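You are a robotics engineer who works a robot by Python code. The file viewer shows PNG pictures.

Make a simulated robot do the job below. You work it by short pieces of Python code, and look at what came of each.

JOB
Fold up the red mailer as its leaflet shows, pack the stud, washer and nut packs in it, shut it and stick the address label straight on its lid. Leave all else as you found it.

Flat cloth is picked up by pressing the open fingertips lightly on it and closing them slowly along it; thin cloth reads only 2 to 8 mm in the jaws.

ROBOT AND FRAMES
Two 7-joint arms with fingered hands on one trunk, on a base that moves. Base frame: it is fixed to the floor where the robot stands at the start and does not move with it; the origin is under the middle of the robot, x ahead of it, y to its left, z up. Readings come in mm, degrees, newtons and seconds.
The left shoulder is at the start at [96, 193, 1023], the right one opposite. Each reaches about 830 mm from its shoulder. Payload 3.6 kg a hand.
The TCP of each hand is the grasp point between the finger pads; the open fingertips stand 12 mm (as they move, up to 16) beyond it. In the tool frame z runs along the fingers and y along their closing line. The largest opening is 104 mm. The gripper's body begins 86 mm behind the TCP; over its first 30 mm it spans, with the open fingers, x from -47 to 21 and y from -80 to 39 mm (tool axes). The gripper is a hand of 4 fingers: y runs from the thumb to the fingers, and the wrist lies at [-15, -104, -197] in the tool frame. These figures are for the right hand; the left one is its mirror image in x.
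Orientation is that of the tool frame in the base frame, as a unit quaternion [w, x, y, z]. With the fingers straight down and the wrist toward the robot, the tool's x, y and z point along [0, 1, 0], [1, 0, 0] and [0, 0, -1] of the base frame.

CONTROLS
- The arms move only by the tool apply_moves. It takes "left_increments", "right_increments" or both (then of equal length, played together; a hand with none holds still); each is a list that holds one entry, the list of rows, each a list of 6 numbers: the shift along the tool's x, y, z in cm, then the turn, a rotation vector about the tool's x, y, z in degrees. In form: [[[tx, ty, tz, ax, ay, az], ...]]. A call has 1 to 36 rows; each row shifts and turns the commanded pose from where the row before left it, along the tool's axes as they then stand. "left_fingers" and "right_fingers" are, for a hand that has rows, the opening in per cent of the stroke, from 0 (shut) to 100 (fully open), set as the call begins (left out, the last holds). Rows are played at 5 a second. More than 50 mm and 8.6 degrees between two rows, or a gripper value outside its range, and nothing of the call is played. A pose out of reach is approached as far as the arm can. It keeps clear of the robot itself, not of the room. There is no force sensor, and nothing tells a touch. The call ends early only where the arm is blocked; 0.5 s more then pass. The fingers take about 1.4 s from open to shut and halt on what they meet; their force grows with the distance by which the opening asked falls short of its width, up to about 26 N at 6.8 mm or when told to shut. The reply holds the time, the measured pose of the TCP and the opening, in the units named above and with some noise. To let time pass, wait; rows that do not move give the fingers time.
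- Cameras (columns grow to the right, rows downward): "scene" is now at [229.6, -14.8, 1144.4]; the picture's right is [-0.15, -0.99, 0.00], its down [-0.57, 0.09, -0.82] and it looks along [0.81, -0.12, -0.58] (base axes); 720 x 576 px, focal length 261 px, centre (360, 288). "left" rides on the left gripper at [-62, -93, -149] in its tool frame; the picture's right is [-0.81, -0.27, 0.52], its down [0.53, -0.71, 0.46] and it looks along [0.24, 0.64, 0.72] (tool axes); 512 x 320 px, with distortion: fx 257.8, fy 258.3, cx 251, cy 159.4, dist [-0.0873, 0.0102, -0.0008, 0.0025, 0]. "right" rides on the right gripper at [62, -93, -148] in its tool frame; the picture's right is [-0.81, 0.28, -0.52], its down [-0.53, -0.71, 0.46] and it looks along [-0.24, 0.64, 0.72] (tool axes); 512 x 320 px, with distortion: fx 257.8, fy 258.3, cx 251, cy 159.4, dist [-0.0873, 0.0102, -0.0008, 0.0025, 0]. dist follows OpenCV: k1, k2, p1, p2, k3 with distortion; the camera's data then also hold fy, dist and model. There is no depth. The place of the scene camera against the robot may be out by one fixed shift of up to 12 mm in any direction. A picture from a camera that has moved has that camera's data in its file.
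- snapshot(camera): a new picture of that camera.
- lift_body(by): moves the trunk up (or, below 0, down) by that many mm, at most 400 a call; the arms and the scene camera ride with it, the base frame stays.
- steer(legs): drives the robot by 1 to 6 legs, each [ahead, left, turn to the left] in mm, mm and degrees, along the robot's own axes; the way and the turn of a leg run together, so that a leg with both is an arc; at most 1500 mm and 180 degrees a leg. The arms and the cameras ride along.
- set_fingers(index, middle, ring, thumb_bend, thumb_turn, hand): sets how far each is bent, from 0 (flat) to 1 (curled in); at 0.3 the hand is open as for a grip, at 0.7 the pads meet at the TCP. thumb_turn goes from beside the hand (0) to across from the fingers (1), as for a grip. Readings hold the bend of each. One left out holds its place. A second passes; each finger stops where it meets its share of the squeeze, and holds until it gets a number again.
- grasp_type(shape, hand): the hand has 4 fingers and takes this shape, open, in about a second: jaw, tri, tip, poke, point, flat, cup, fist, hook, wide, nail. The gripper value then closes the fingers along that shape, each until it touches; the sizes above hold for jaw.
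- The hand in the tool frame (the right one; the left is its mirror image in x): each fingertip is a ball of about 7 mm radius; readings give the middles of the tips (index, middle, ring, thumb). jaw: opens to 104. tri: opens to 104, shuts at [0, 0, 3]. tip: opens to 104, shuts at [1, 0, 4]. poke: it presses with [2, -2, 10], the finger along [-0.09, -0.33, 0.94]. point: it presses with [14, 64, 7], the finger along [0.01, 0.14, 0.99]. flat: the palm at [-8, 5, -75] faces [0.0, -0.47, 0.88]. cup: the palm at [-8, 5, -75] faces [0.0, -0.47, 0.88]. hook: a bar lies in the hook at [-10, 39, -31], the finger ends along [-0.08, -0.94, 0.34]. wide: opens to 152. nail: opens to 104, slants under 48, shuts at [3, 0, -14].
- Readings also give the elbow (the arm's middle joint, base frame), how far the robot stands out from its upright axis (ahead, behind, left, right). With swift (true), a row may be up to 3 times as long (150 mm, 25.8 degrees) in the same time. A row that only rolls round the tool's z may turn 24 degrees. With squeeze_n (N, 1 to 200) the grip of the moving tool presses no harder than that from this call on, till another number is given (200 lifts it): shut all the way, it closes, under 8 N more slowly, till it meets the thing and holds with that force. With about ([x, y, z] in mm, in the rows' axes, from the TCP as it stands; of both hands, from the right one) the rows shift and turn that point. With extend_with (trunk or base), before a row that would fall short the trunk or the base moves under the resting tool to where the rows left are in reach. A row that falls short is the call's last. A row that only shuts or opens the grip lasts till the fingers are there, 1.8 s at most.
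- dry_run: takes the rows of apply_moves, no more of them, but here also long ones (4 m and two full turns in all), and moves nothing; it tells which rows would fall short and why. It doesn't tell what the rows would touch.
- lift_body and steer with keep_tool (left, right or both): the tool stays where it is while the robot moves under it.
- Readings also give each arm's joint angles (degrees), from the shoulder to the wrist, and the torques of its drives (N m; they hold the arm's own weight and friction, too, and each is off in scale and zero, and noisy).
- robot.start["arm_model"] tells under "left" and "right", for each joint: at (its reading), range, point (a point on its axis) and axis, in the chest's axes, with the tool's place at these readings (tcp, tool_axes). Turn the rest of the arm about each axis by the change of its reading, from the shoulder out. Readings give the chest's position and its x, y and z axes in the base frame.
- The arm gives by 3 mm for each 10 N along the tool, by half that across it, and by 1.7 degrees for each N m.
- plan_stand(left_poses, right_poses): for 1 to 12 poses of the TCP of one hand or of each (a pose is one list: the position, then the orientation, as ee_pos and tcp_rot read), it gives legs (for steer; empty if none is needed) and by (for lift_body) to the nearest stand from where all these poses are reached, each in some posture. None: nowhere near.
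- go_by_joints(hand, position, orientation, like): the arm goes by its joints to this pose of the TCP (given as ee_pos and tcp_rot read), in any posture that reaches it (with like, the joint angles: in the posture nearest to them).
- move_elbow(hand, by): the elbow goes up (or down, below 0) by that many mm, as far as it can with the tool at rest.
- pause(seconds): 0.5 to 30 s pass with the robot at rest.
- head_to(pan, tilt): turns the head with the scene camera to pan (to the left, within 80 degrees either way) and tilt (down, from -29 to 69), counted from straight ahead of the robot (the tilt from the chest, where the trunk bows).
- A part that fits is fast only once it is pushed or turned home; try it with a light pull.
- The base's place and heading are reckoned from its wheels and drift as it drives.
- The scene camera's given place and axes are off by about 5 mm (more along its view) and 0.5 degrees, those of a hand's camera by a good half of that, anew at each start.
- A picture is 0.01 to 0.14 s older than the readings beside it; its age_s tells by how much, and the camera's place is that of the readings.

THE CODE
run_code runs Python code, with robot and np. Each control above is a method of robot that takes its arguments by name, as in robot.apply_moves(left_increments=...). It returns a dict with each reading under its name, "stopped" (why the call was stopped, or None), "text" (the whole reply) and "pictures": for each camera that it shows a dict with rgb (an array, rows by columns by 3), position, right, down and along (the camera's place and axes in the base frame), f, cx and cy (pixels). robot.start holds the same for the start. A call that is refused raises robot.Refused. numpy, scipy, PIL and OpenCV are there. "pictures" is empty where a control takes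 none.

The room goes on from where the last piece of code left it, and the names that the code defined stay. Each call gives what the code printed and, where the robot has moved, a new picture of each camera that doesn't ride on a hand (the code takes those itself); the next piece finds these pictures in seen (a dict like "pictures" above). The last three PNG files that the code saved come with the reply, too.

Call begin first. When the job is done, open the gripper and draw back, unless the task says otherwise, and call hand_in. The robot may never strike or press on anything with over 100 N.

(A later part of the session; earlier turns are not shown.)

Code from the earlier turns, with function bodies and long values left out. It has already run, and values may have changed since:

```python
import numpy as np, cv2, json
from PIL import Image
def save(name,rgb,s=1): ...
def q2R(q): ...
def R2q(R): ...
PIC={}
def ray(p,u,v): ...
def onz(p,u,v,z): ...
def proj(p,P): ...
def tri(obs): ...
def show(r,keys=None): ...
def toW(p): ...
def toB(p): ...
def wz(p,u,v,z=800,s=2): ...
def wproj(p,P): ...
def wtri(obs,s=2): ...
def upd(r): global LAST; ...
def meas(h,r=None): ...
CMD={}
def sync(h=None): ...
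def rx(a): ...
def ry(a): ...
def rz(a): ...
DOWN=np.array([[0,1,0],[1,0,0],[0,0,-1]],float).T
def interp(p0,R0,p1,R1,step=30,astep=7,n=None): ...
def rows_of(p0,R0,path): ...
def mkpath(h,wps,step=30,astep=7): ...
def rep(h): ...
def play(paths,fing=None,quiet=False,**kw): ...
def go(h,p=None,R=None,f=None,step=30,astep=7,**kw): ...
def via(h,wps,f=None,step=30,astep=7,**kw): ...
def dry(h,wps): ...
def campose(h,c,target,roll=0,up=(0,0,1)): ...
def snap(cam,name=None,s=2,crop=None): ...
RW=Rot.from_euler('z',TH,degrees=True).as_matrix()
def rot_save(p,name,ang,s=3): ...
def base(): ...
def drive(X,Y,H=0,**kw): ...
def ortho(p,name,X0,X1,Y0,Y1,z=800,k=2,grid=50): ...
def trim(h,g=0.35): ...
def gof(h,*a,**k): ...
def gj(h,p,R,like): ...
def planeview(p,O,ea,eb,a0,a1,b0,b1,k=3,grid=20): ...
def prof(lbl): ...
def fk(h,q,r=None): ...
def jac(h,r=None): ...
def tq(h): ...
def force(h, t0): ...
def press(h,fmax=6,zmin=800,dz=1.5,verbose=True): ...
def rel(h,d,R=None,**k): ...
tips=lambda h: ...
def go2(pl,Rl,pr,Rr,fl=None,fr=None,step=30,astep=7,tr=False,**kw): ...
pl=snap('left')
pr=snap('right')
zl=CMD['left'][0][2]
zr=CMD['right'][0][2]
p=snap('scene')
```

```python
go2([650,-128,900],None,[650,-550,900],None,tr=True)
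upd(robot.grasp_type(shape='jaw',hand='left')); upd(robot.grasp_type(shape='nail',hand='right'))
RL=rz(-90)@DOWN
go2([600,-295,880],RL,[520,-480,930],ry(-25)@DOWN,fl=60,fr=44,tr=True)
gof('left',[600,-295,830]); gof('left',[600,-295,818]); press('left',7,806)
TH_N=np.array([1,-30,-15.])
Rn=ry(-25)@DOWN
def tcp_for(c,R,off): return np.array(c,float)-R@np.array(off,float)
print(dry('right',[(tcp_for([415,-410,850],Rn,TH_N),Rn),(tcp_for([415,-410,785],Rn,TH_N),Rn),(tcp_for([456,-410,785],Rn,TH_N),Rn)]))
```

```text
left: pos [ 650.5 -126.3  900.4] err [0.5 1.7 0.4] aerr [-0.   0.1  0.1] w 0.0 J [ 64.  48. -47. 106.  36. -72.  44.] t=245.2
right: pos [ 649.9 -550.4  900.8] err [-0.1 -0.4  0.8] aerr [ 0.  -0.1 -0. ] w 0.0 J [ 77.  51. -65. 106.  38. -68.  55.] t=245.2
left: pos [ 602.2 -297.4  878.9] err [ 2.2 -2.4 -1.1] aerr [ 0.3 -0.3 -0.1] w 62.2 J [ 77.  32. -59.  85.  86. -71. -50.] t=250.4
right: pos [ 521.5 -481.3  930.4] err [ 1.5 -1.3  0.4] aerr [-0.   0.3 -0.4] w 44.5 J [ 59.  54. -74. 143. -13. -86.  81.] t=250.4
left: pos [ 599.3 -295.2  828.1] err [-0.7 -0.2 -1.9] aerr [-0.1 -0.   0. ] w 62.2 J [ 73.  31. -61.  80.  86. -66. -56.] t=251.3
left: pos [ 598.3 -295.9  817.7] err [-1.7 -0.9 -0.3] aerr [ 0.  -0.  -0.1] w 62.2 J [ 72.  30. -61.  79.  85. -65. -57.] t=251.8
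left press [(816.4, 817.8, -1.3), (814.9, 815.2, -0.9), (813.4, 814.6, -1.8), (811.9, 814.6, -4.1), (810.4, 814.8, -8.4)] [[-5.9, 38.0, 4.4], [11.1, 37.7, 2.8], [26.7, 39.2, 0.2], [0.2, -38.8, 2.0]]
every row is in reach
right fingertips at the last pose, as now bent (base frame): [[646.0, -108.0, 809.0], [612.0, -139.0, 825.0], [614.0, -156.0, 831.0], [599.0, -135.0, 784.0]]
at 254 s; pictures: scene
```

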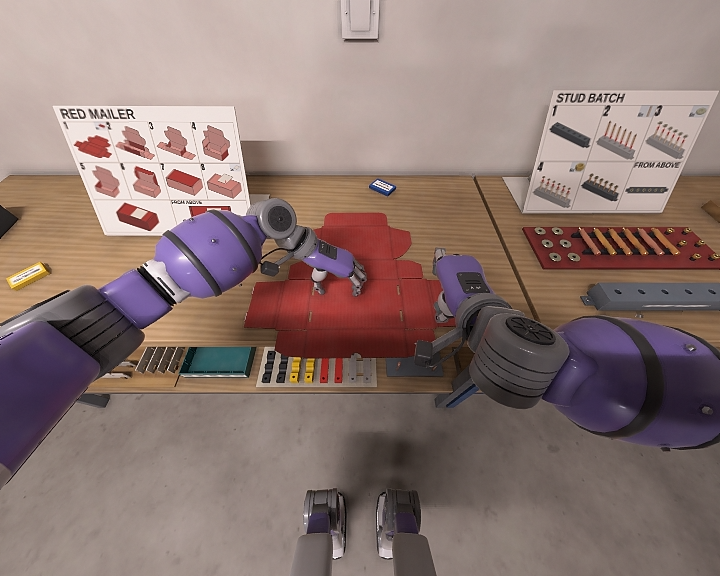

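```python
Rn=ry(-32)@DOWN
via('right',[(tcp_for([420,-410,860],Rn,TH_N),Rn),(tcp_for([420,-410,787],Rn,TH_N),Rn)]); trim('right')
go('right',tcp_for([455,-410,787],Rn,TH_N),step=10)
def front_pose(th,r=50,X0=507,Y=-410,pitch=None):
    t=np.radians(th); c=np.array([X0,Y,802])+r*np.array([-np.cos(t),0,np.sin(t)])+9*np.array([-np.sin(t),0,-np.cos(t)])
    R=ry(-(pitch if pitch is not None else np.interp(th,[0,60,120],[32,25,15])))@DOWN
    return tcp_for(c,R,TH_N),R
t0=tq('right')
play({'right':[front_pose(a) for a in range(0,46,5)]}); print(force('right',t0))
snap('right','a',2); snap('left','b',2)
```

```text
right: pos [ 453.8 -409.4  790.6] err [0.4 1.6 0.4] aerr [-0.1 -0.  -0.3] w 44.5 J [ 43.  37. -92. 119. -50. -87.  97.] t=256.3
right: pos [ 487.2 -409.5  789.3] err [-1.2  1.5 -0.9] aerr [ 0.1  0.1 -0.1] w 44.5 J [ 47.  36. -90. 117. -46. -83.  97.] t=257.6
right: pos [ 498.6 -412.6  829.8] err [-0.2 -1.6 -1.3] aerr [-0.3 -0.1  0.1] w 46.1 J [ 50.  38. -85. 126. -34. -86.  88.] t=260.1
[6.1 1.8 3.8]
at 260 s; pictures: scene, a.png, b.png
```

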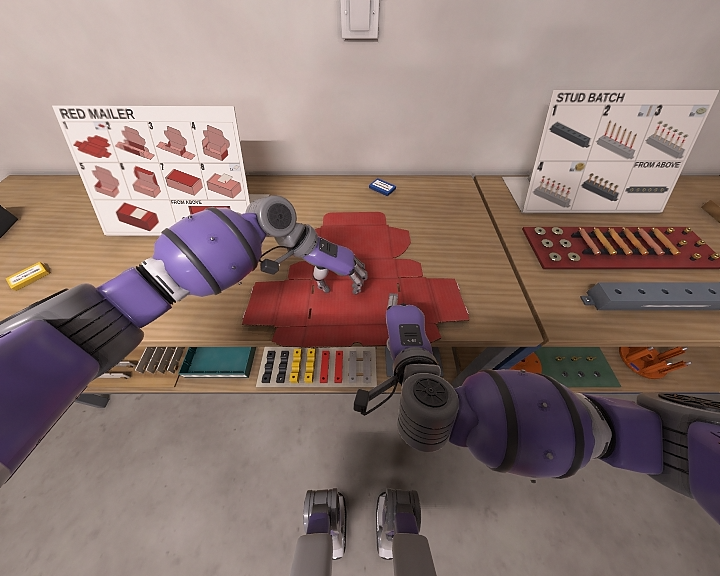

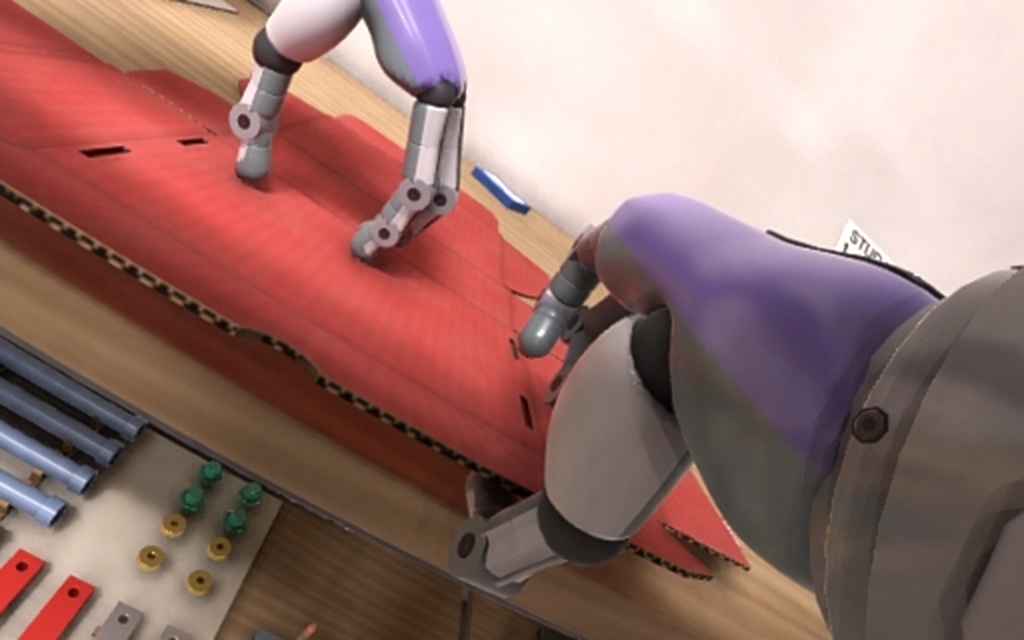

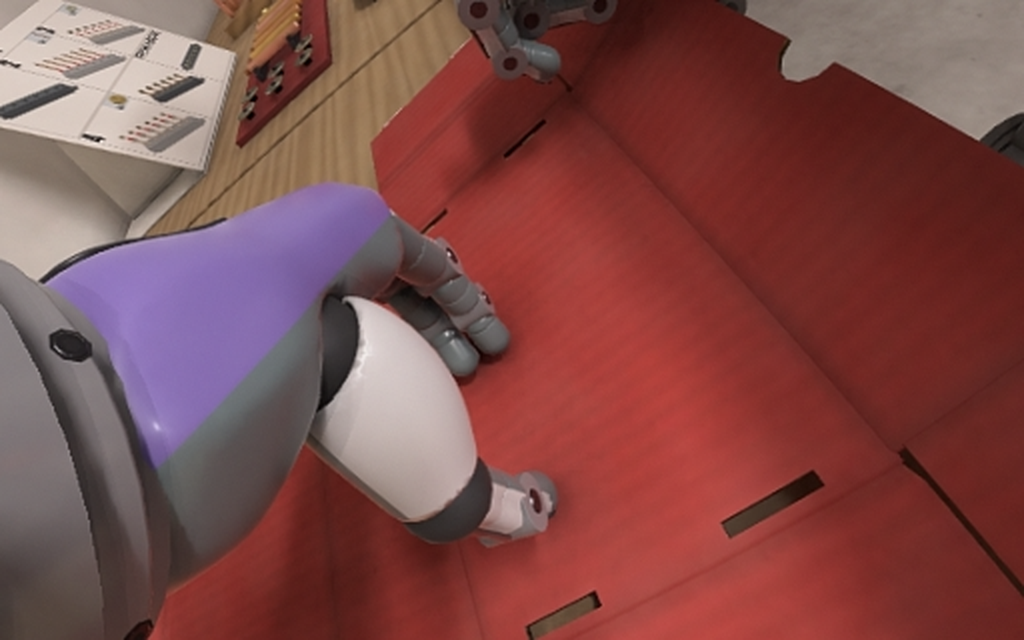

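```python
pr,pl=PIC['a'],PIC['b']
print('slotLF',wtri([(pr,103,151),(pl,773,505)]),'slotLB',wtri([(pr,192,142),(pl,563,617)]),'slotRF',wtri([(pr,526,412),(pl,524,139)]))
print('notch',wtri([(pr,240,331),(pl,833,63)]),wtri([(pr,316,378),(pl,790,37)]))
print(force('left',tq('left')*0),meas('left'),LAST['left_fingertips'])
D=dict(hx=66.5,hy=108,H=66,wy=104.5,ear=62,sp=7,inn=63,lid=129,ly=96,dust=56,tuck=59)
def T(R=np.eye(3),t=(0,0,0)):
    M=np.eye(4);M[:3,:3]=R;M[:3,3]=t;return M
def child(M,org,dirdeg,ang):  # child frame: x outward, y along hinge, z inner face normal
    return M@T(rz(dirdeg),[org[0],org[1],0])@T(ry(-ang))
def model(s):
    g=lambda k:s.get(k,0); d=D
    F=T(rz(g('yaw'))@ry(g('pitch'))@rx(g('roll')),[s['x'],s['y'],s.get('z',802.5)]); P={}
    rect=lambda L,w:[(0,-w),(L,-w),(L,w),(0,w)]
    P['floor']=(F,[(-d['hx'],-d['hy']),(d['hx'],-d['hy']),(d['hx'],d['hy']),(-d['hx'],d['hy'])])
    for sy in (1,-1):
        for sx in (1,-1):
            P[f'slot{sy}{sx}']=(F,[(sx*35+a,sy*102.5+b) for a,b in [(-14,-2.5),(14,-2.5),(14,2.5),(-14,2.5)]])
    def ear(sg): return [(0,sg*2),(d['ear'],sg*3),(d['ear'],sg*47),(d['ear']-25,sg*60),(0,sg*62)]
    fr=child(F,(-d['hx'],0),180,g('F')); P['F']=(fr,[(0,-d['wy']),(65,-d['wy']),(65,-11),(55,-5),(55,5),(65,11),(65,d['wy']),(0,d['wy'])])
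    P['FL']=(child(fr,(0,-d['wy']),-90,g('FL')),ear(1)); P['FR']=(child(fr,(0,d['wy']),90,g('FR')),ear(-1))
    bk=child(F,(d['hx'],0),0,g('B')); P['B']=(bk,rect(d['H'],d['wy']))
    P['BL']=(child(bk,(0,d['wy']),90,g('BL')),ear(-1)); P['BR']=(child(bk,(0,-d['wy']),-90,g('BR')),ear(1))
    ld=child(bk,(d['H'],0),0,g('lid')); P['lid']=(ld,rect(d['lid'],d['ly']))
    P['T']=(child(ld,(d['lid'],0),0,g('T')),[(0,-92),(45,-92),(55,-86),(59,-75),(59,75),(55,86),(45,92),(0,92)])
    def dust(sg): return [(0,sg*2),(12,sg*5),(27,sg*16),(42,sg*34),(56,sg*58),(56,sg*103),(0,sg*122)]
    P['DL']=(child(ld,(0,d['ly']),90,g('DL')),dust(-1)); P['DR']=(child(ld,(0,-d['ly']),-90,g('DR')),dust(1))
    for n,sy in (('L',1),('R',-1)):
        o=child(F,(0,sy*d['hy']),90*sy,g(n)); P[n]=(o,rect(d['H'],68))
        sp=child(o,(d['H'],0),0,g(n+'1')); P[n+'1']=(sp,rect(d['sp'],64))
        i=child(sp,(d['sp'],0),0,g(n+'2')); P[n+'2']=(i,[(0,-64),(d['inn'],-61),(d['inn'],61),(0,64)])
    return P
def mp(s,panel,x,y,z=0):
    M=model(s)[panel][0]; return (M@np.array([x,y,z,1]))[:3]
def overlay(p,s,name=None,k=2,crop=None,only=None):
    im=np.ascontiguousarray(cv2.resize(p['rgb'],None,fx=k,fy=k,interpolation=cv2.INTER_CUBIC))
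    for n,(M,poly) in model(s).items():
        if only and n not in only: continue
        pts=np.array([(M@np.array([a,b,0,1]))[:3] for a,b in poly+poly[:1]])
        pts=np.concatenate([np.linspace(pts[i],pts[i+1],8) for i in range(len(pts)-1)])
        rel_=(pts@RW.T-p['position']); dep=rel_@p['along']; ok=dep>0.45*np.linalg.norm(rel_,axis=1)
        uv=wproj(p,pts)*k
        for i in range(len(uv)-1):
            if ok[i] and ok[i+1]: cv2.line(im,tuple(np.round(uv[i]).astype(int)),tuple(np.round(uv[i+1]).astype(int)),(0,255,255),1,cv2.LINE_AA)
    if crop: im=im[crop[1]*k:crop[3]*k,crop[0]*k:crop[2]*k]
    if name: Image.fromarray(im).save(name+'.png')
    return im
```

```text
slotLF (array([ 539.3, -236. ,  810.7]), array([1., 1.])) slotLB (array([ 611.1, -234.4,  802.5]), array([0.7, 0.7])) slotRF (array([ 544. , -439.6,  812.1]), array([0.8, 0.8]))
notch (array([ 450.4, -330.2,  841.2]), array([0.5, 0.5])) (array([ 450. , -350.8,  841.6]), array([0.1, 0.1]))
[-0.   7.6 11. ] (array([ 600.9, -296.7,  820.7]), array([[ 1.,  0.,  0.],
       [ 0., -1., -0.],
       [ 0.,  0., -1.]])) [[-4.7, 37.0, 4.4], [10.1, 36.2, 3.0], [26.7, 39.2, 0.2], [0.1, -28.5, 2.5]]
at 260 s; pictures: none, as the robot has not moved
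```

```python
play({'right':[front_pose(a) for a in range(40,-6,-5)]})
rel('left',[0,0,15]); 
pr=snap('right');pl=snap('left')
RL=ry(10)@rz(-90)@DOWN
gof('left',[548,-300,825],RL); gof('left',[548,-300,818]); press('left',10,803)
pr=snap('right','a',2);pl=snap('left','b',2)
```

```text
right: pos [ 492.  -411.5  792.4] err [ 0.6 -0.5  0.5] aerr [-0.2 -0.   0.1] w 45.4 J [ 46.  36. -88. 117. -46. -82.  96.] t=262.6
left: pos [ 599.4 -295.7  826.5] err [ 0.  -0.4  1.1] aerr [-0.  -0.1 -0.1] w 61.8 J [ 73.  30. -61.  80.  85. -66. -56.] t=263.2
left: pos [ 548.4 -298.4  823.8] err [ 0.4  1.6 -1.2] aerr [ 0.1 -0.2 -0. ] w 60.6 J [ 71.  32. -61.  84.  89. -71. -50.] t=264.0
left: pos [ 547.6 -299.7  819.1] err [-0.4  0.3  1.1] aerr [ 0.1 -0.  -0.1] w 60.6 J [ 70.  31. -61.  83.  88. -70. -50.] t=264.6
left press [(816.9, 818.0, 1.1), (815.4, 817.3, -2.6), (813.9, 817.0, -5.6), (812.4, 816.6, -7.2), (810.9, 816.5, -9.2), (809.4, 816.4, -11.3)] [[-6.1, 38.3, 4.6], [10.6, 37.0, 4.0], [26.7, 39.2, 0.2], [0.8, -40.3, 3.3]]
at 268 s; pictures: scene, a.png, b.png
```

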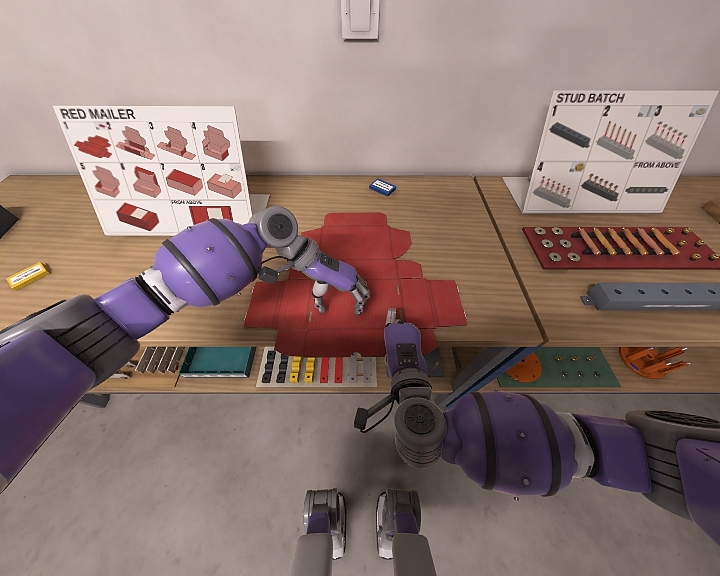

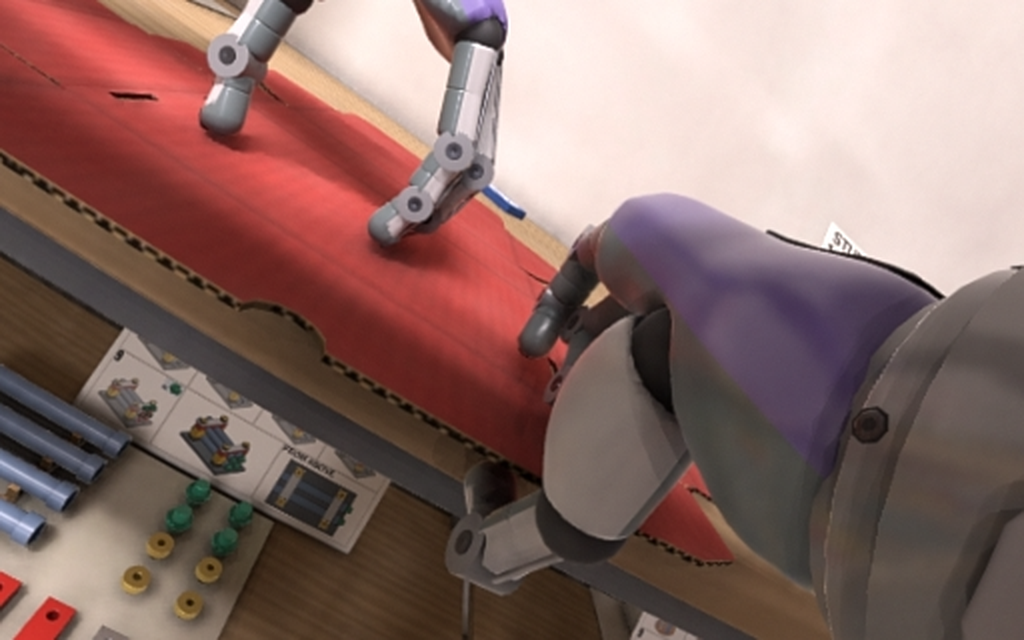

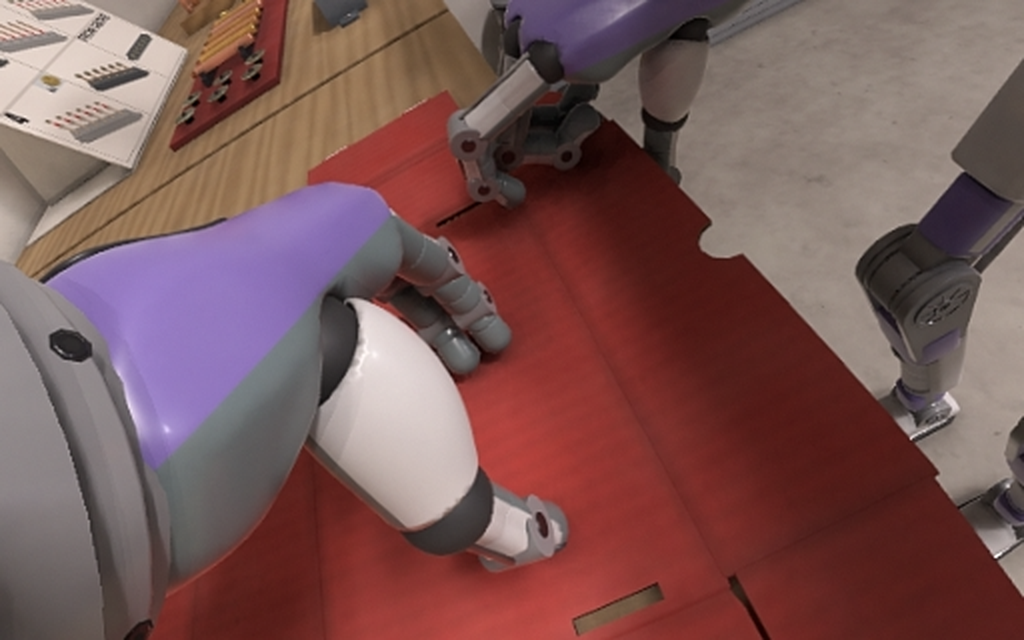

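```python
t0=tq('right'); tl=tq('left')
for a0,a1 in [(0,30),(35,60),(65,90)]:
    play({'right':[front_pose(a) for a in range(a0,a1+1,5)]}); print(a1,force('right',t0),force('left',tl),meas('left')[0],LAST['right_fingertips'][3])
pr=snap('right','a',2);pl=snap('left','b',2)
```

```text
right: pos [ 493.9 -411.5  818.2] err [ 1.2 -0.5 -2.1] aerr [-0.2 -0.5  0.2] w 45.9 J [ 49.  38. -87. 124. -39. -85.  91.] t=269.7
30 [-0.8  0.6  6. ] [-0.7 -1.1 -1.1] [ 550.2 -300.7  817.2] [0.7, -30.7, -13.7]
right: pos [ 509.3 -410.8  839.8] err [ 1.6  0.2 -0.1] aerr [-0.3 -0.6  0.1] w 45.1 J [ 52.  38. -83. 126. -30. -86.  86.] t=271.4
60 [5.  2.8 5.3] [-2.8  0.4 -0. ] [ 550.5 -301.6  815.9] [0.7, -29.8, -15.0]
right: pos [ 529.2 -408.4  847.9] err [-2.1  2.6 -0.3] aerr [0.1 0.  0.2] w 45.5 J [ 57.  37. -79. 126. -17. -86.  82.] t=273.1
90 [8.7 2.3 3.5] [-5.3  1.7  1.1] [ 552.3 -302.7  816.4] [0.9, -31.3, -14.8]
at 273 s; pictures: scene, a.png, b.png
```

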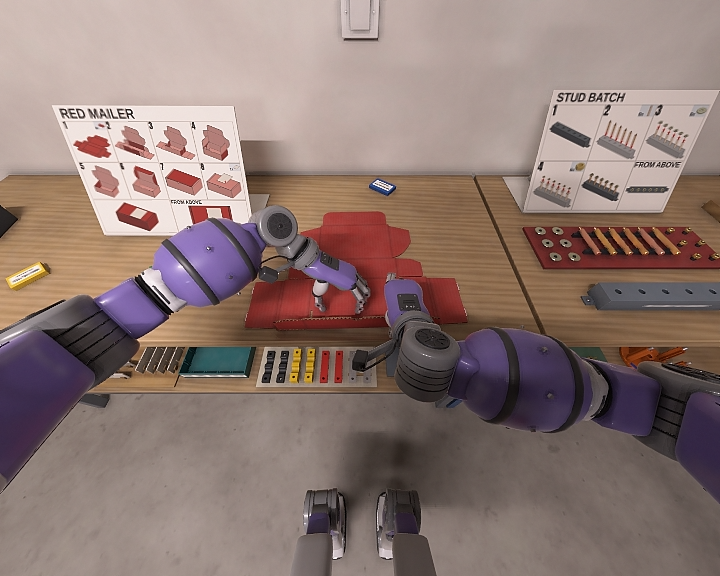

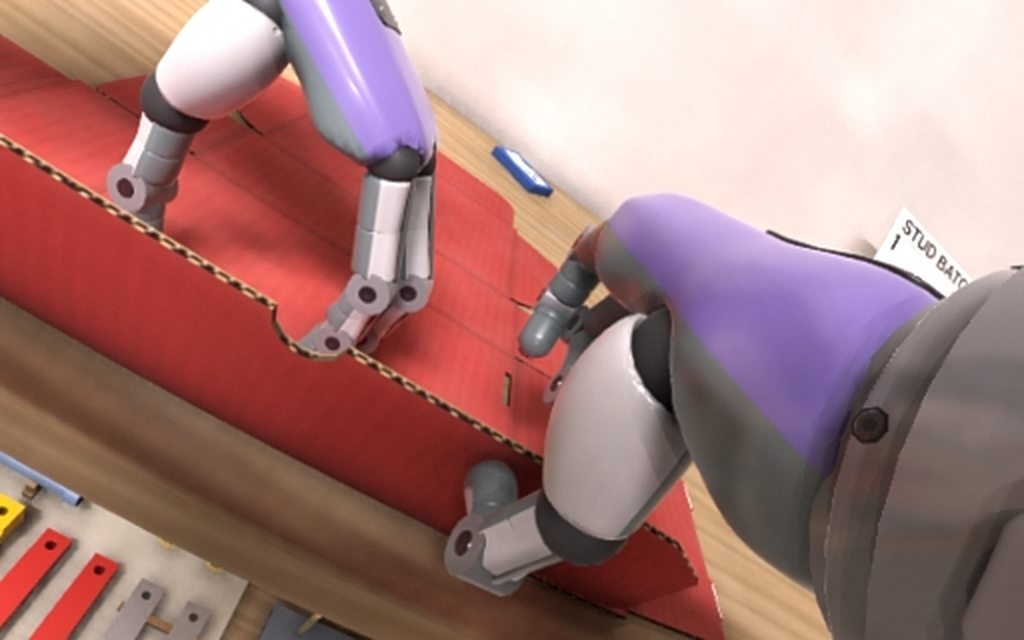

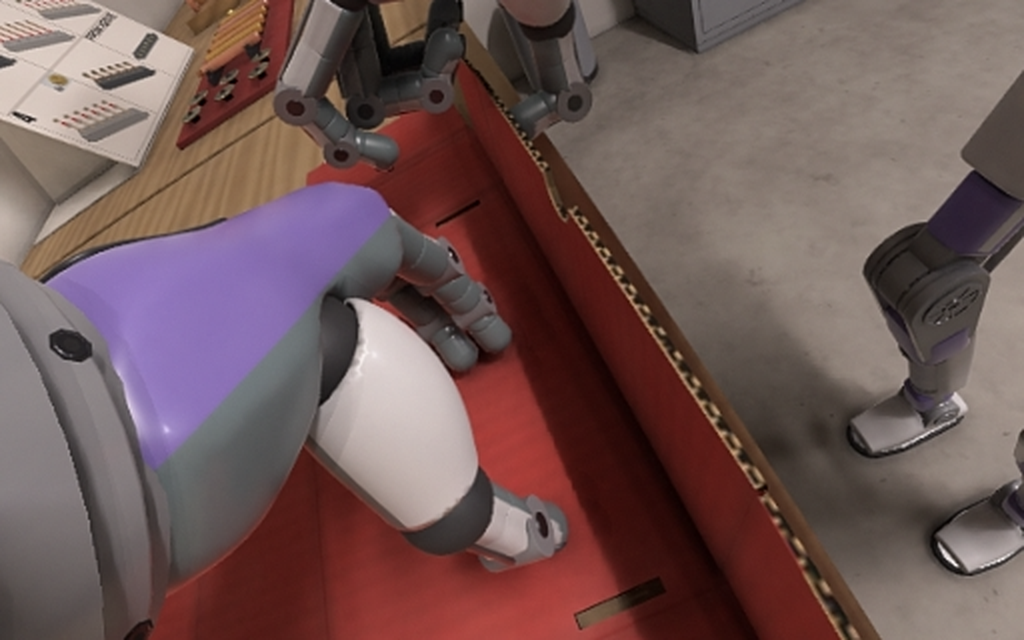

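```python
play({'right':[front_pose(a,X0=509) for a in (94,98,102,106,110,113)]}); print(force('right',t0),force('left',tl),meas('left')[0])
pr1=snap('right');pl1=snap('left'); PIC['p1']=pr1;PIC['q1']=pl1
play({'right':[front_pose(a,X0=509) for a in range(105,39,-5)]})
pr=snap('right');pl=snap('left')
save('a.png',np.vstack([np.hstack([pr1['rgb'],pl1['rgb']]),np.hstack([pr['rgb'],pl['rgb']])]),1.5)
```

```text
right: pos [ 554.2 -408.2  847.2] err [0.9 2.8 1.7] aerr [ 0.2 -0.1  0.1] w 45.3 J [ 60.  36. -76. 122.  -8. -83.  80.] t=274.8
[11.2  1.  -0.5] [-5.6  2.7  1.8] [ 552.1 -302.8  816.3]
right: pos [ 498.9 -412.   830.6] err [ 0.5 -1.   2.9] aerr [-0.1  0.1 -0.1] w 45.5 J [ 51.  38. -85. 125. -34. -85.  88.] t=278.1
at 278 s; pictures: scene, a.png
```

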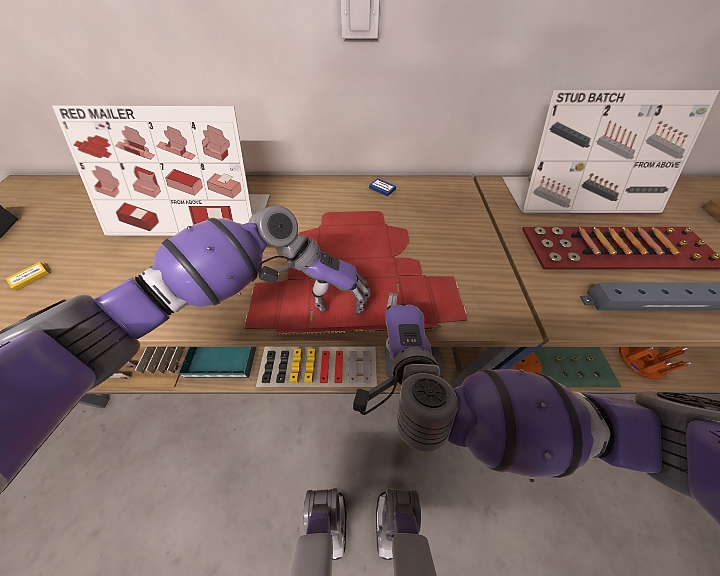

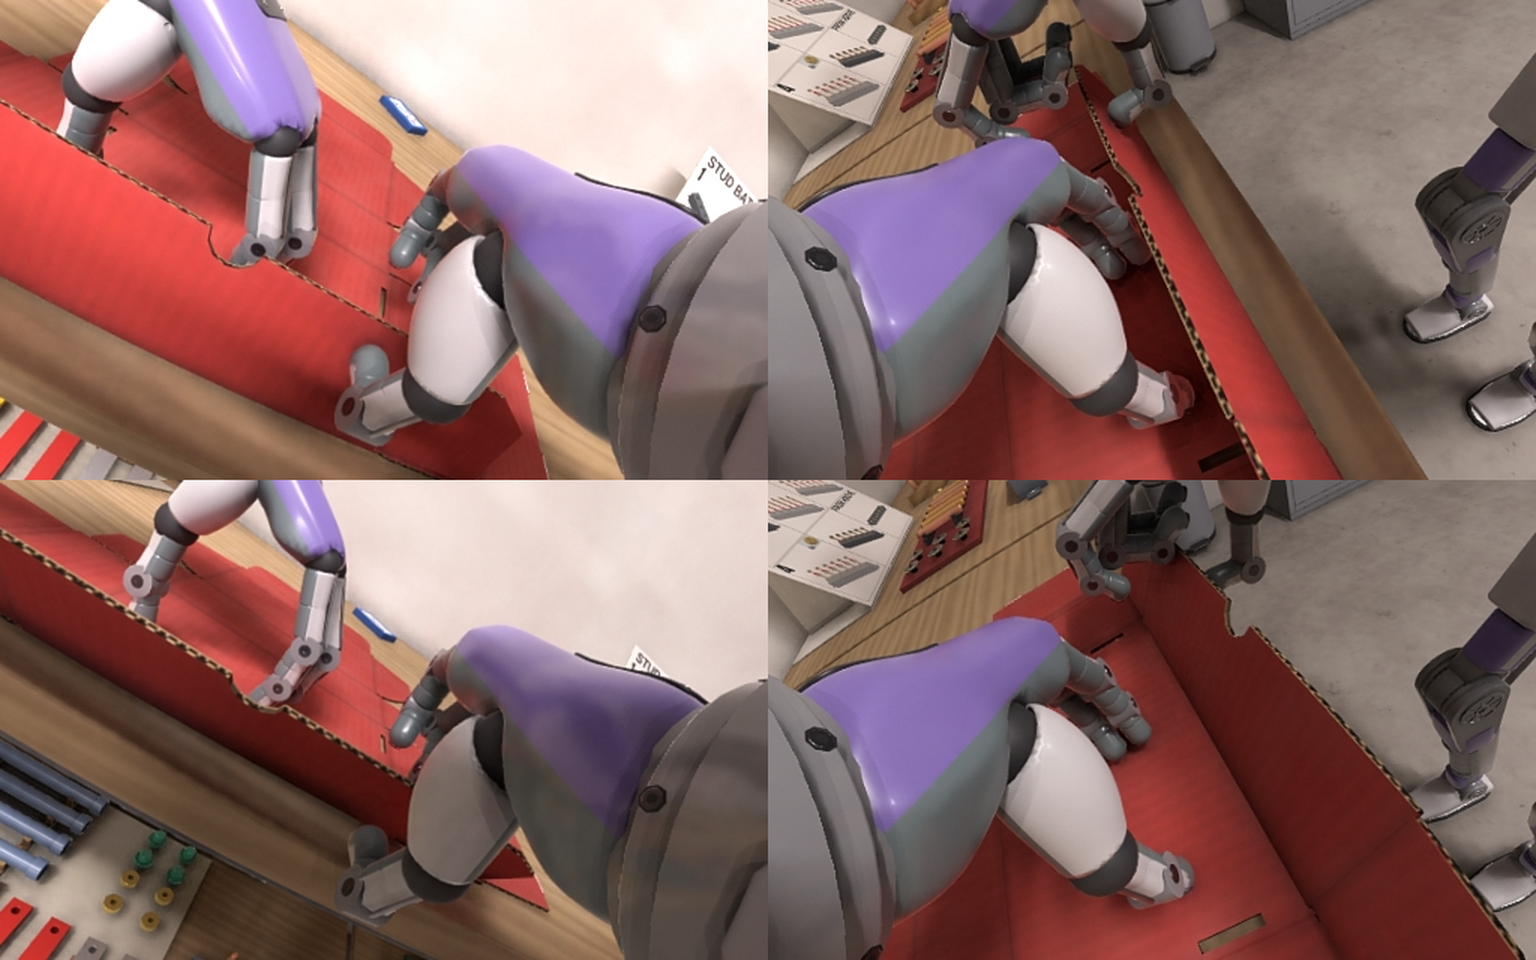

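```python
print('max',wtri([(pr1,210,224),(pl1,1131-768,199)],1.5))
print('now',wtri([(pr,229,674-480),(pl,1254-768,627-480)],1.5))
rel('right',[0,0,45])
pr=snap('right');pl=snap('left')
S=dict(x=577,y=-339,yaw=1.5,F=80)
Image.fromarray(np.vstack([overlay(pr,S),overlay(pl,S)])).save('a.png')
```

```text
max (array([ 532.4, -328.9,  861.5]), array([0.4, 0.4]))
now (array([ 475.4, -332.1,  853.4]), array([0.8, 0.8]))
right: pos [ 499.7 -410.1  871. ] err [ 1.3  0.9 -1.7] aerr [0.1 0.3 0.1] w 45.5 J [ 53.  38. -83. 132. -30. -90.  83.] t=279.0
at 279 s; pictures: scene, a.png
```

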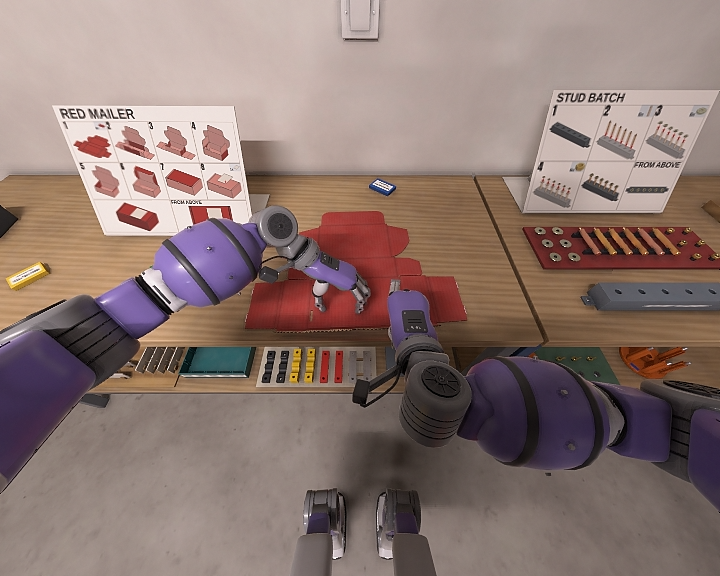

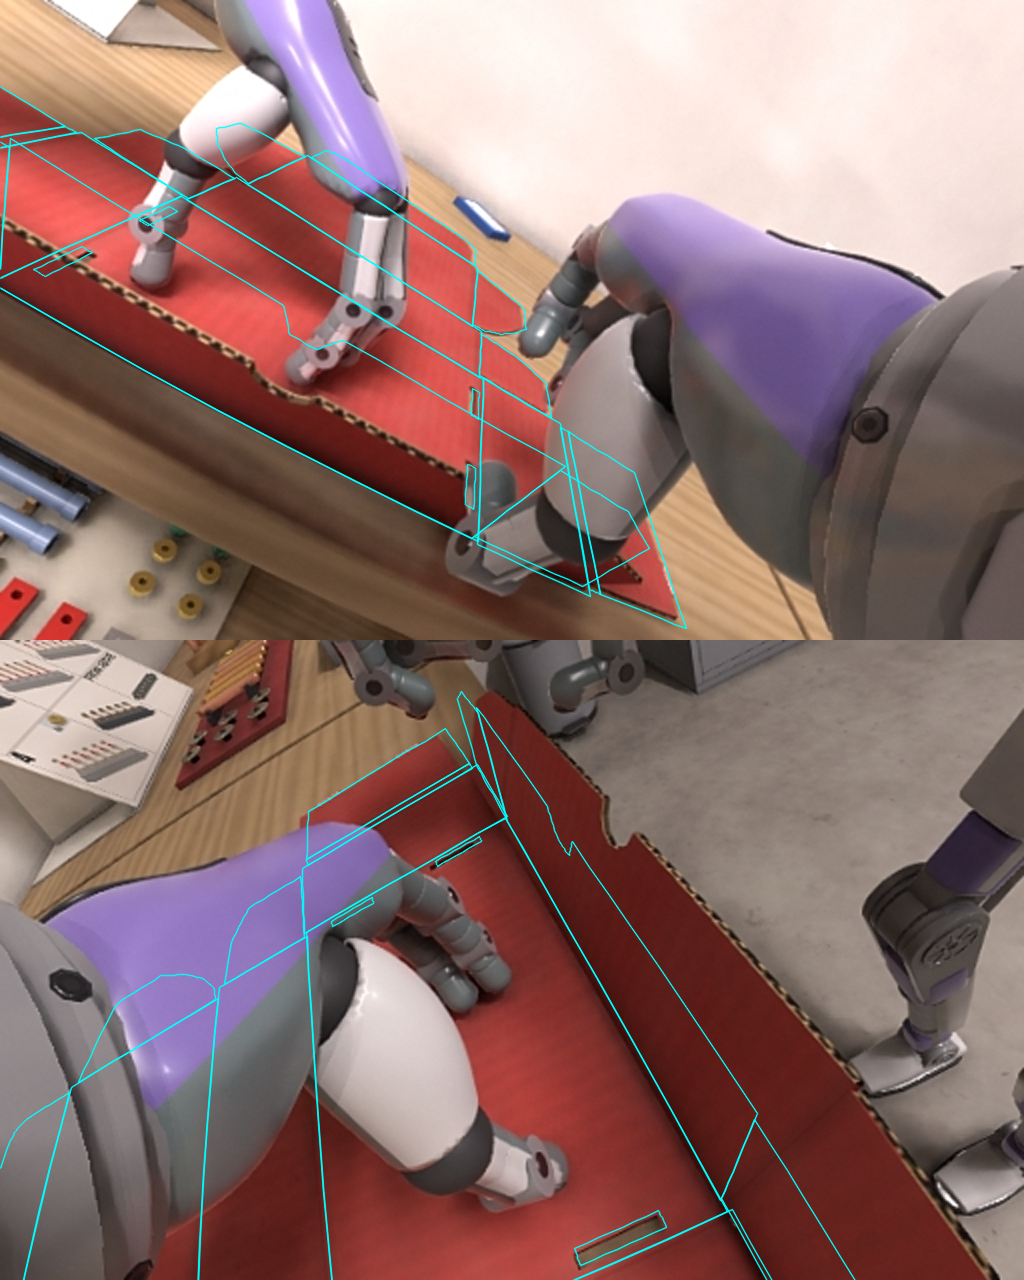

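```python
def retreat_front(th):
    p,R=front_pose(th,X0=510); return p,R
p,R=front_pose(50,X0=510,r=56)
via('right',[(p+[-12,0,40],R),(p+[-12,0,0],R)])
t0=tq('right')
for a0,a1 in [(55,70),(75,90),(95,113)]:
    play({'right':[front_pose(a,X0=510,r=54) for a in np.linspace(a0,a1,4)]},quiet=True); print(a1,force('right',t0),force('left',tl))
ims=[snap('left')['rgb']]
rel('right',[-15,0,5],step=5); ims.append(snap('left')['rgb'])
rel('right',[-15,0,15],step=5); ims.append(snap('left')['rgb'])
rel('right',[-15,0,25],step=5); pl=snap('left'); ims.append(pl['rgb']); pr=snap('right')
save('a.png',np.vstack([np.hstack(ims[:2]),np.hstack(ims[2:])]),1.25)
S=dict(x=577,y=-339,yaw=1.5,F=60)
Image.fromarray(np.hstack([overlay(pr,S,only=['F'],crop=[0,50,300,300]),overlay(pl,S,only=['F'],crop=[200,0,500,250])])).save('b.png')
```

```text
right: pos [ 490.3 -412.6  839.3] err [ 1.6 -1.6  0.4] aerr [ 0.1 -0.2 -0. ] w 45.5 J [ 51.  39. -85. 129. -33. -88.  87.] t=280.1
70 [3.2 0.1 1.4] [-4.4  2.7  1.8]
90 [5.4 0.5 0.6] [-4.9  2.6  1.1]
113 [10.5  2.9 -1.1] [-4.   2.1  2.1]
right: pos [ 539.7 -411.6  853.1] err [-1.1 -0.6 -1.1] aerr [ 0.1 -0.2  0.1] w 46.1 J [ 59.  37. -76. 125.  -9. -85.  79.] t=284.9
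right: pos [ 526.7 -410.8  869.6] err [0.9 0.2 0.4] aerr [ 0.1 -0.2  0.1] w 45.2 J [ 59.  38. -77. 130.  -9. -90.  79.] t=286.3
right: pos [ 512.  -410.8  893.5] err [ 1.2  0.2 -0.7] aerr [ 0.  -0.1  0.1] w 45.3 J [ 60.  38. -76. 135.  -8. -95.  78.] t=287.9
at 288 s; pictures: scene, a.png, b.png
```

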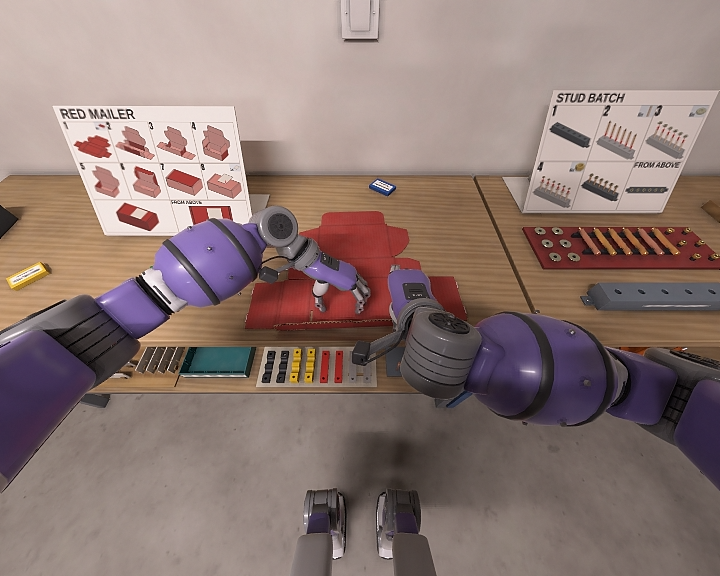

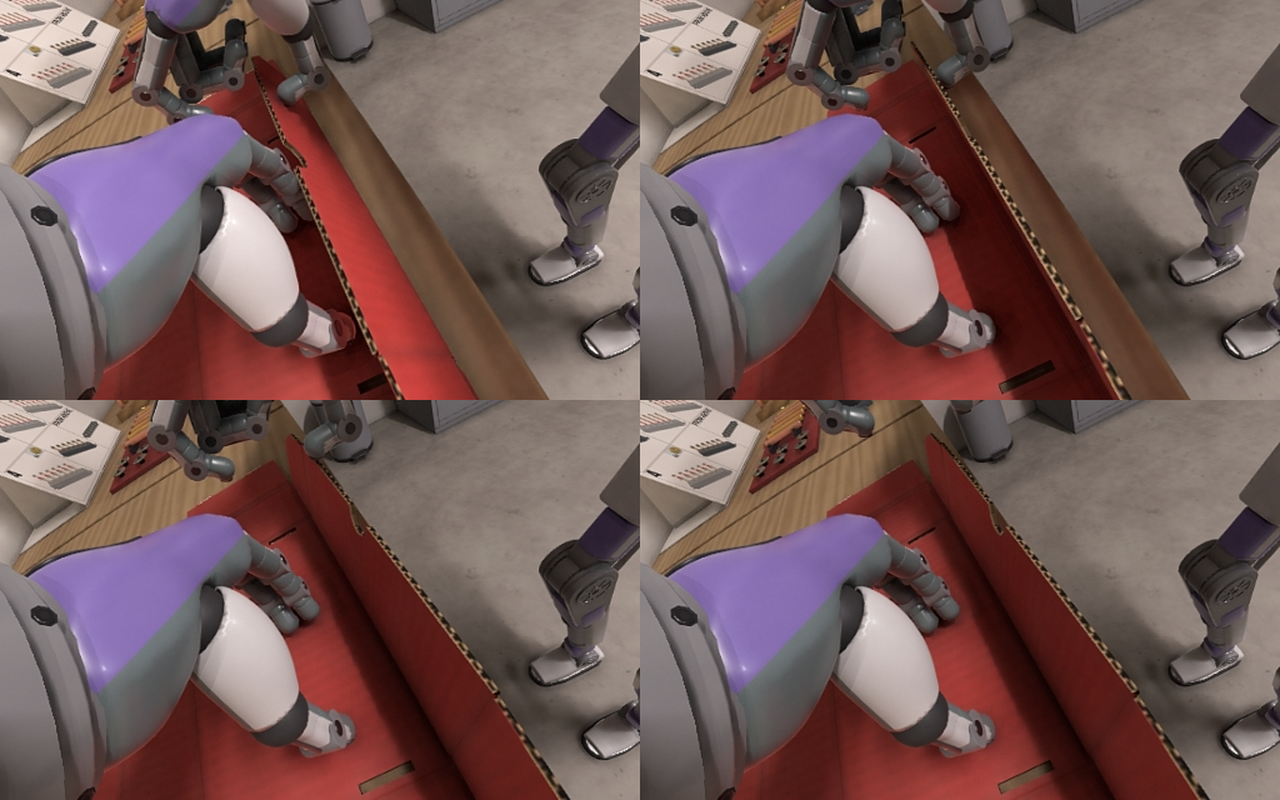

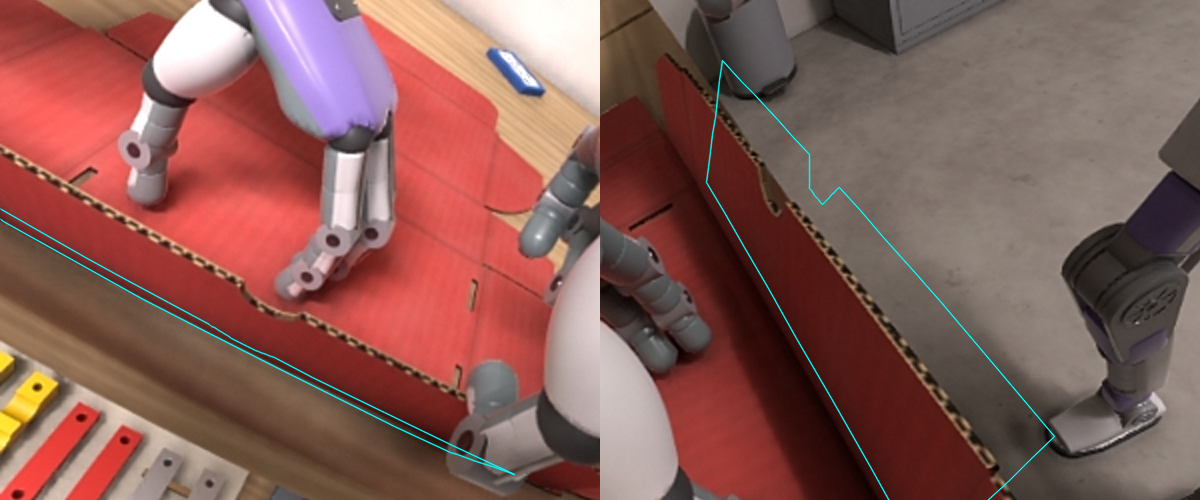

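```python
def fitpts(obs,S0,keys):
    # obs: (pic,u,v,scale,panel,x,y)
    from scipy.optimize import least_squares
    def res(v):
        s=dict(S0); s.update(zip(keys,v)); M=model(s); out=[]
        for p,u,w,k,pan,x,y in obs:
            P=(M[pan][0]@np.array([x,y,0,1]))[:3]; o,d=ray(p,u/k,w/k); out+=list(np.cross(toB(P)-o,d))
        return out
    r=least_squares(res,[S0.get(k,0) for k in keys]); s=dict(S0); s.update({k:round(float(v),1) for k,v in zip(keys,r.x)})
    print({k:s[k] for k in keys},'res',np.linalg.norm(np.reshape(r.fun,(-1,3)),axis=1)); return s
S=fitpts([(pr,239,282+100,2,'F',65,-11),(pr,302,315+100,2,'F',65,11),(pl,790-600+400,202,2,'F',65,-11),(pl,651-600+400,215,2,'floor',-35,-102.5),(pr,473,295+100,2,'floor',35,-102.5),(pl,1056/1.25*2-1024,(775-400)/1.25*2*1,2,'floor',-35,102.5)][:5],S,['x','y','yaw','F'])
rel('left',[0,0,15]); gof('left',[574,-305,826]); gof('left',[574,-305,818]); press('left',17,800)
X0=S['x']-66.5+2
p,R=front_pose(70,X0=X0,r=54)
via('right',[(p+[-10,0,40],R),(p+[-10,0,0],R)])
play({'right':[front_pose(a,X0=X0,r=54) for a in np.linspace(75,126,12)]})
pl1=snap('left');pr1=snap('right')
rel('right',[-20,0,10],step=5); rel('right',[-20,0,45],step=8)
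pl=snap('left'); pr=snap('right')
S['F']=90
Image.fromarray(np.vstack([np.hstack([overlay(pr1,dict(S,F=123),only=['F','floor'],crop=[0,50,300,300]),overlay(pl1,dict(S,F=123),only=['F','floor'],crop=[200,0,500,250])]),np.hstack([overlay(pr,S,only=['F','floor'],crop=[0,50,300,300]),overlay(pl,S,only=['F','floor'],crop=[200,0,500,250])])])).save('b.png')
```

```text
{'x': 579.4, 'y': -338.0, 'yaw': 2.4, 'F': 72.5} res [0.4 0.8 1.6 0.7 1.1]
left: pos [ 550.1 -300.2  825.4] err [ 2.3 -0.3  1. ] aerr [-0.1 -0.1  0.2] w 60.5 J [ 71.  31. -61.  84.  89. -71. -50.] t=288.6
left: pos [ 576.  -305.6  827.2] err [ 2.  -0.6  1.2] aerr [-0.1  0.   0. ] w 60.9 J [ 73.  27. -60.  75.  90. -73. -53.] t=289.3
left: pos [ 575.1 -304.3  818.1] err [1.1 0.7 0.1] aerr [ 0.  -0.1 -0.1] w 60.9 J [ 74.  27. -62.  75.  90. -71. -54.] t=289.8
left press [(816.5, 817.8, -1.1), (815.0, 816.4, -4.0), (813.5, 815.9, -6.2), (812.0, 815.5, -10.4), (810.5, 815.7, -12.7), (809.0, 815.5, -16.1), (807.5, 815.5, -15.5), (806.0, 815.4, -17.8)] [[-6.1, 38.3, 4.6], [10.4, 36.2, 4.3], [26.7, 39.2, 0.2], [0.6, -38.9, 3.0]]
right: pos [ 514.2 -409.8  846. ] err [ 2.8  1.2 -1.8] aerr [-0.1  0.3  0.1] w 45.3 J [ 54.  38. -82. 128. -24. -87.  84.] t=295.8
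right: pos [ 572.3 -410.4  845.8] err [0.1 0.6 1.5] aerr [-0.1 -0.   0. ] w 45.3 J [ 63.  36. -76. 119.  -4. -81.  79.] t=298.7
right: pos [ 553.  -411.   853.6] err [ 0.8 -0.  -0.7] aerr [-0.2 -0.1  0. ] w 45.3 J [ 62.  37. -76. 123.  -6. -85.  79.] t=300.2
right: pos [ 533.4 -411.   898.8] err [ 1.1 -0.  -0.5] aerr [-0.2 -0.1  0. ] w 45.8 J [ 64.  37. -74. 132.  -2. -93.  77.] t=302.0
at 302 s; pictures: scene, b.png
```

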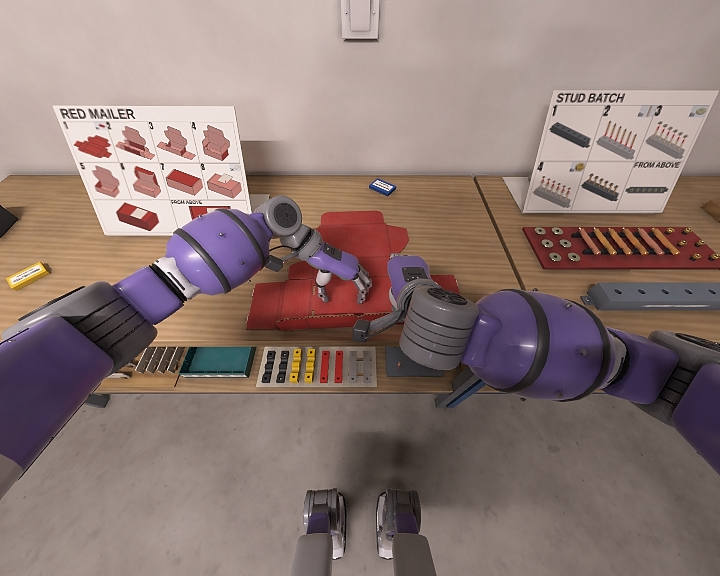

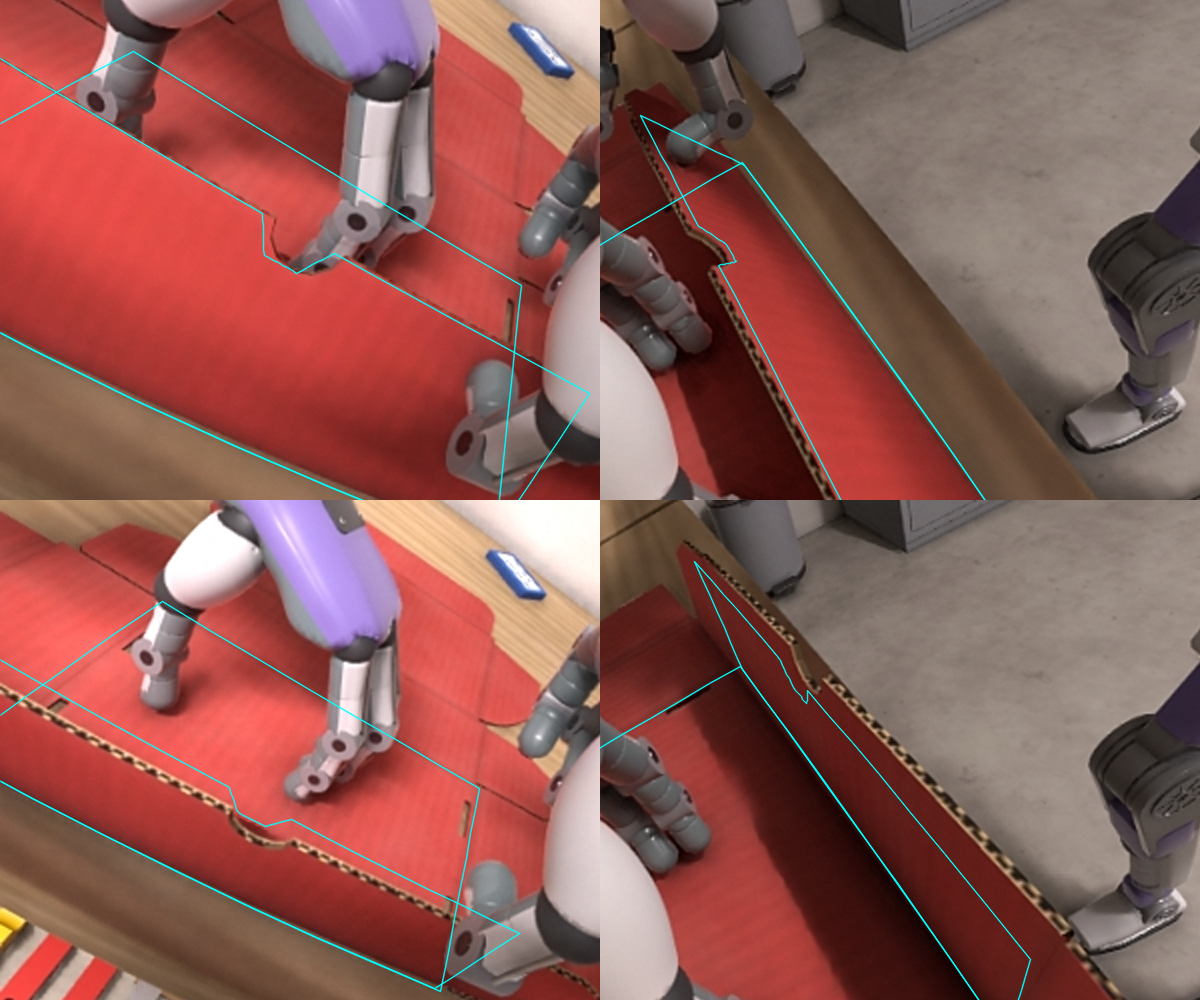

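```python
S['F']=82
rel('left',[0,0,90]); gof('right',[560,-600,980],rz(45)@DOWN)
upd(robot.grasp_type(shape='flat',hand='right')); print(LAST['right_fingertips'])
Rp=ry(-8)@DOWN
gof('left',[500,-310,920],Rp,f=45)
RF=rx(15)@rz(90)@DOWN
FT=np.array([-11,100,-16.])
for y in (-540,-470):
    print(dry('right',[(tcp_for([785,y,900],RF,FT),RF),(tcp_for([785,y,812],RF,FT),RF)]))
print(toW(LAST['right_elbow']))
```

```text
left: pos [ 574.7 -303.   896.4] err [0.3 1.8 0.4] aerr [ 0.1 -0.1  0. ] w 61.1 J [ 78.  30. -59.  84.  92. -78. -45.] t=303.1
right: pos [ 559.6 -600.3  980.5] err [-0.4 -0.3  0.5] aerr [-0.4 -0.3  0.2] w 45.8 J [ 84.  76. -64. 116.  88. -54.  -9.] t=305.5
[[11.1, 93.7, -22.3], [-11.3, 99.8, -12.5], [-32.1, 91.9, -18.8], [48.7, 50.5, -45.0]]
left: pos [ 500.6 -311.6  922.7] err [ 0.6 -1.6  2.7] aerr [-0.1  0.1  0.3] w 45.9 J [  58.   28.  -64.  136.    2. -106.   68.] t=309.9
right hand would fall short: row 1, 2 (row 1: the arm is stretched; short by 76.0 mm and 14.0 degrees; the last pose is in reach with the trunk moved by -400.0 mm; with extend_with the robot looks for a place from which the rows are in reach)
right fingertips at the last pose, as now bent (base frame): [[933.0, -104.0, 818.0], [947.0, -83.0, 816.0], [970.0, -81.0, 819.0], [929.0, -157.0, 830.0]]
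right hand would fall short: row 1, 2 (row 1: the arm is stretched; short by 63.0 mm and 12.0 degrees; the last pose is in reach with the trunk moved by -300.0 mm; with extend_with the robot looks for a place from which the rows are in reach)
right fingertips at the last pose, as now bent (base frame): [[898.0, -43.0, 818.0], [913.0, -22.0, 816.0], [936.0, -20.0, 819.0], [895.0, -96.0, 830.0]]
[ 248.9 -839.3 1183.1]
at 310 s; pictures: scene
```

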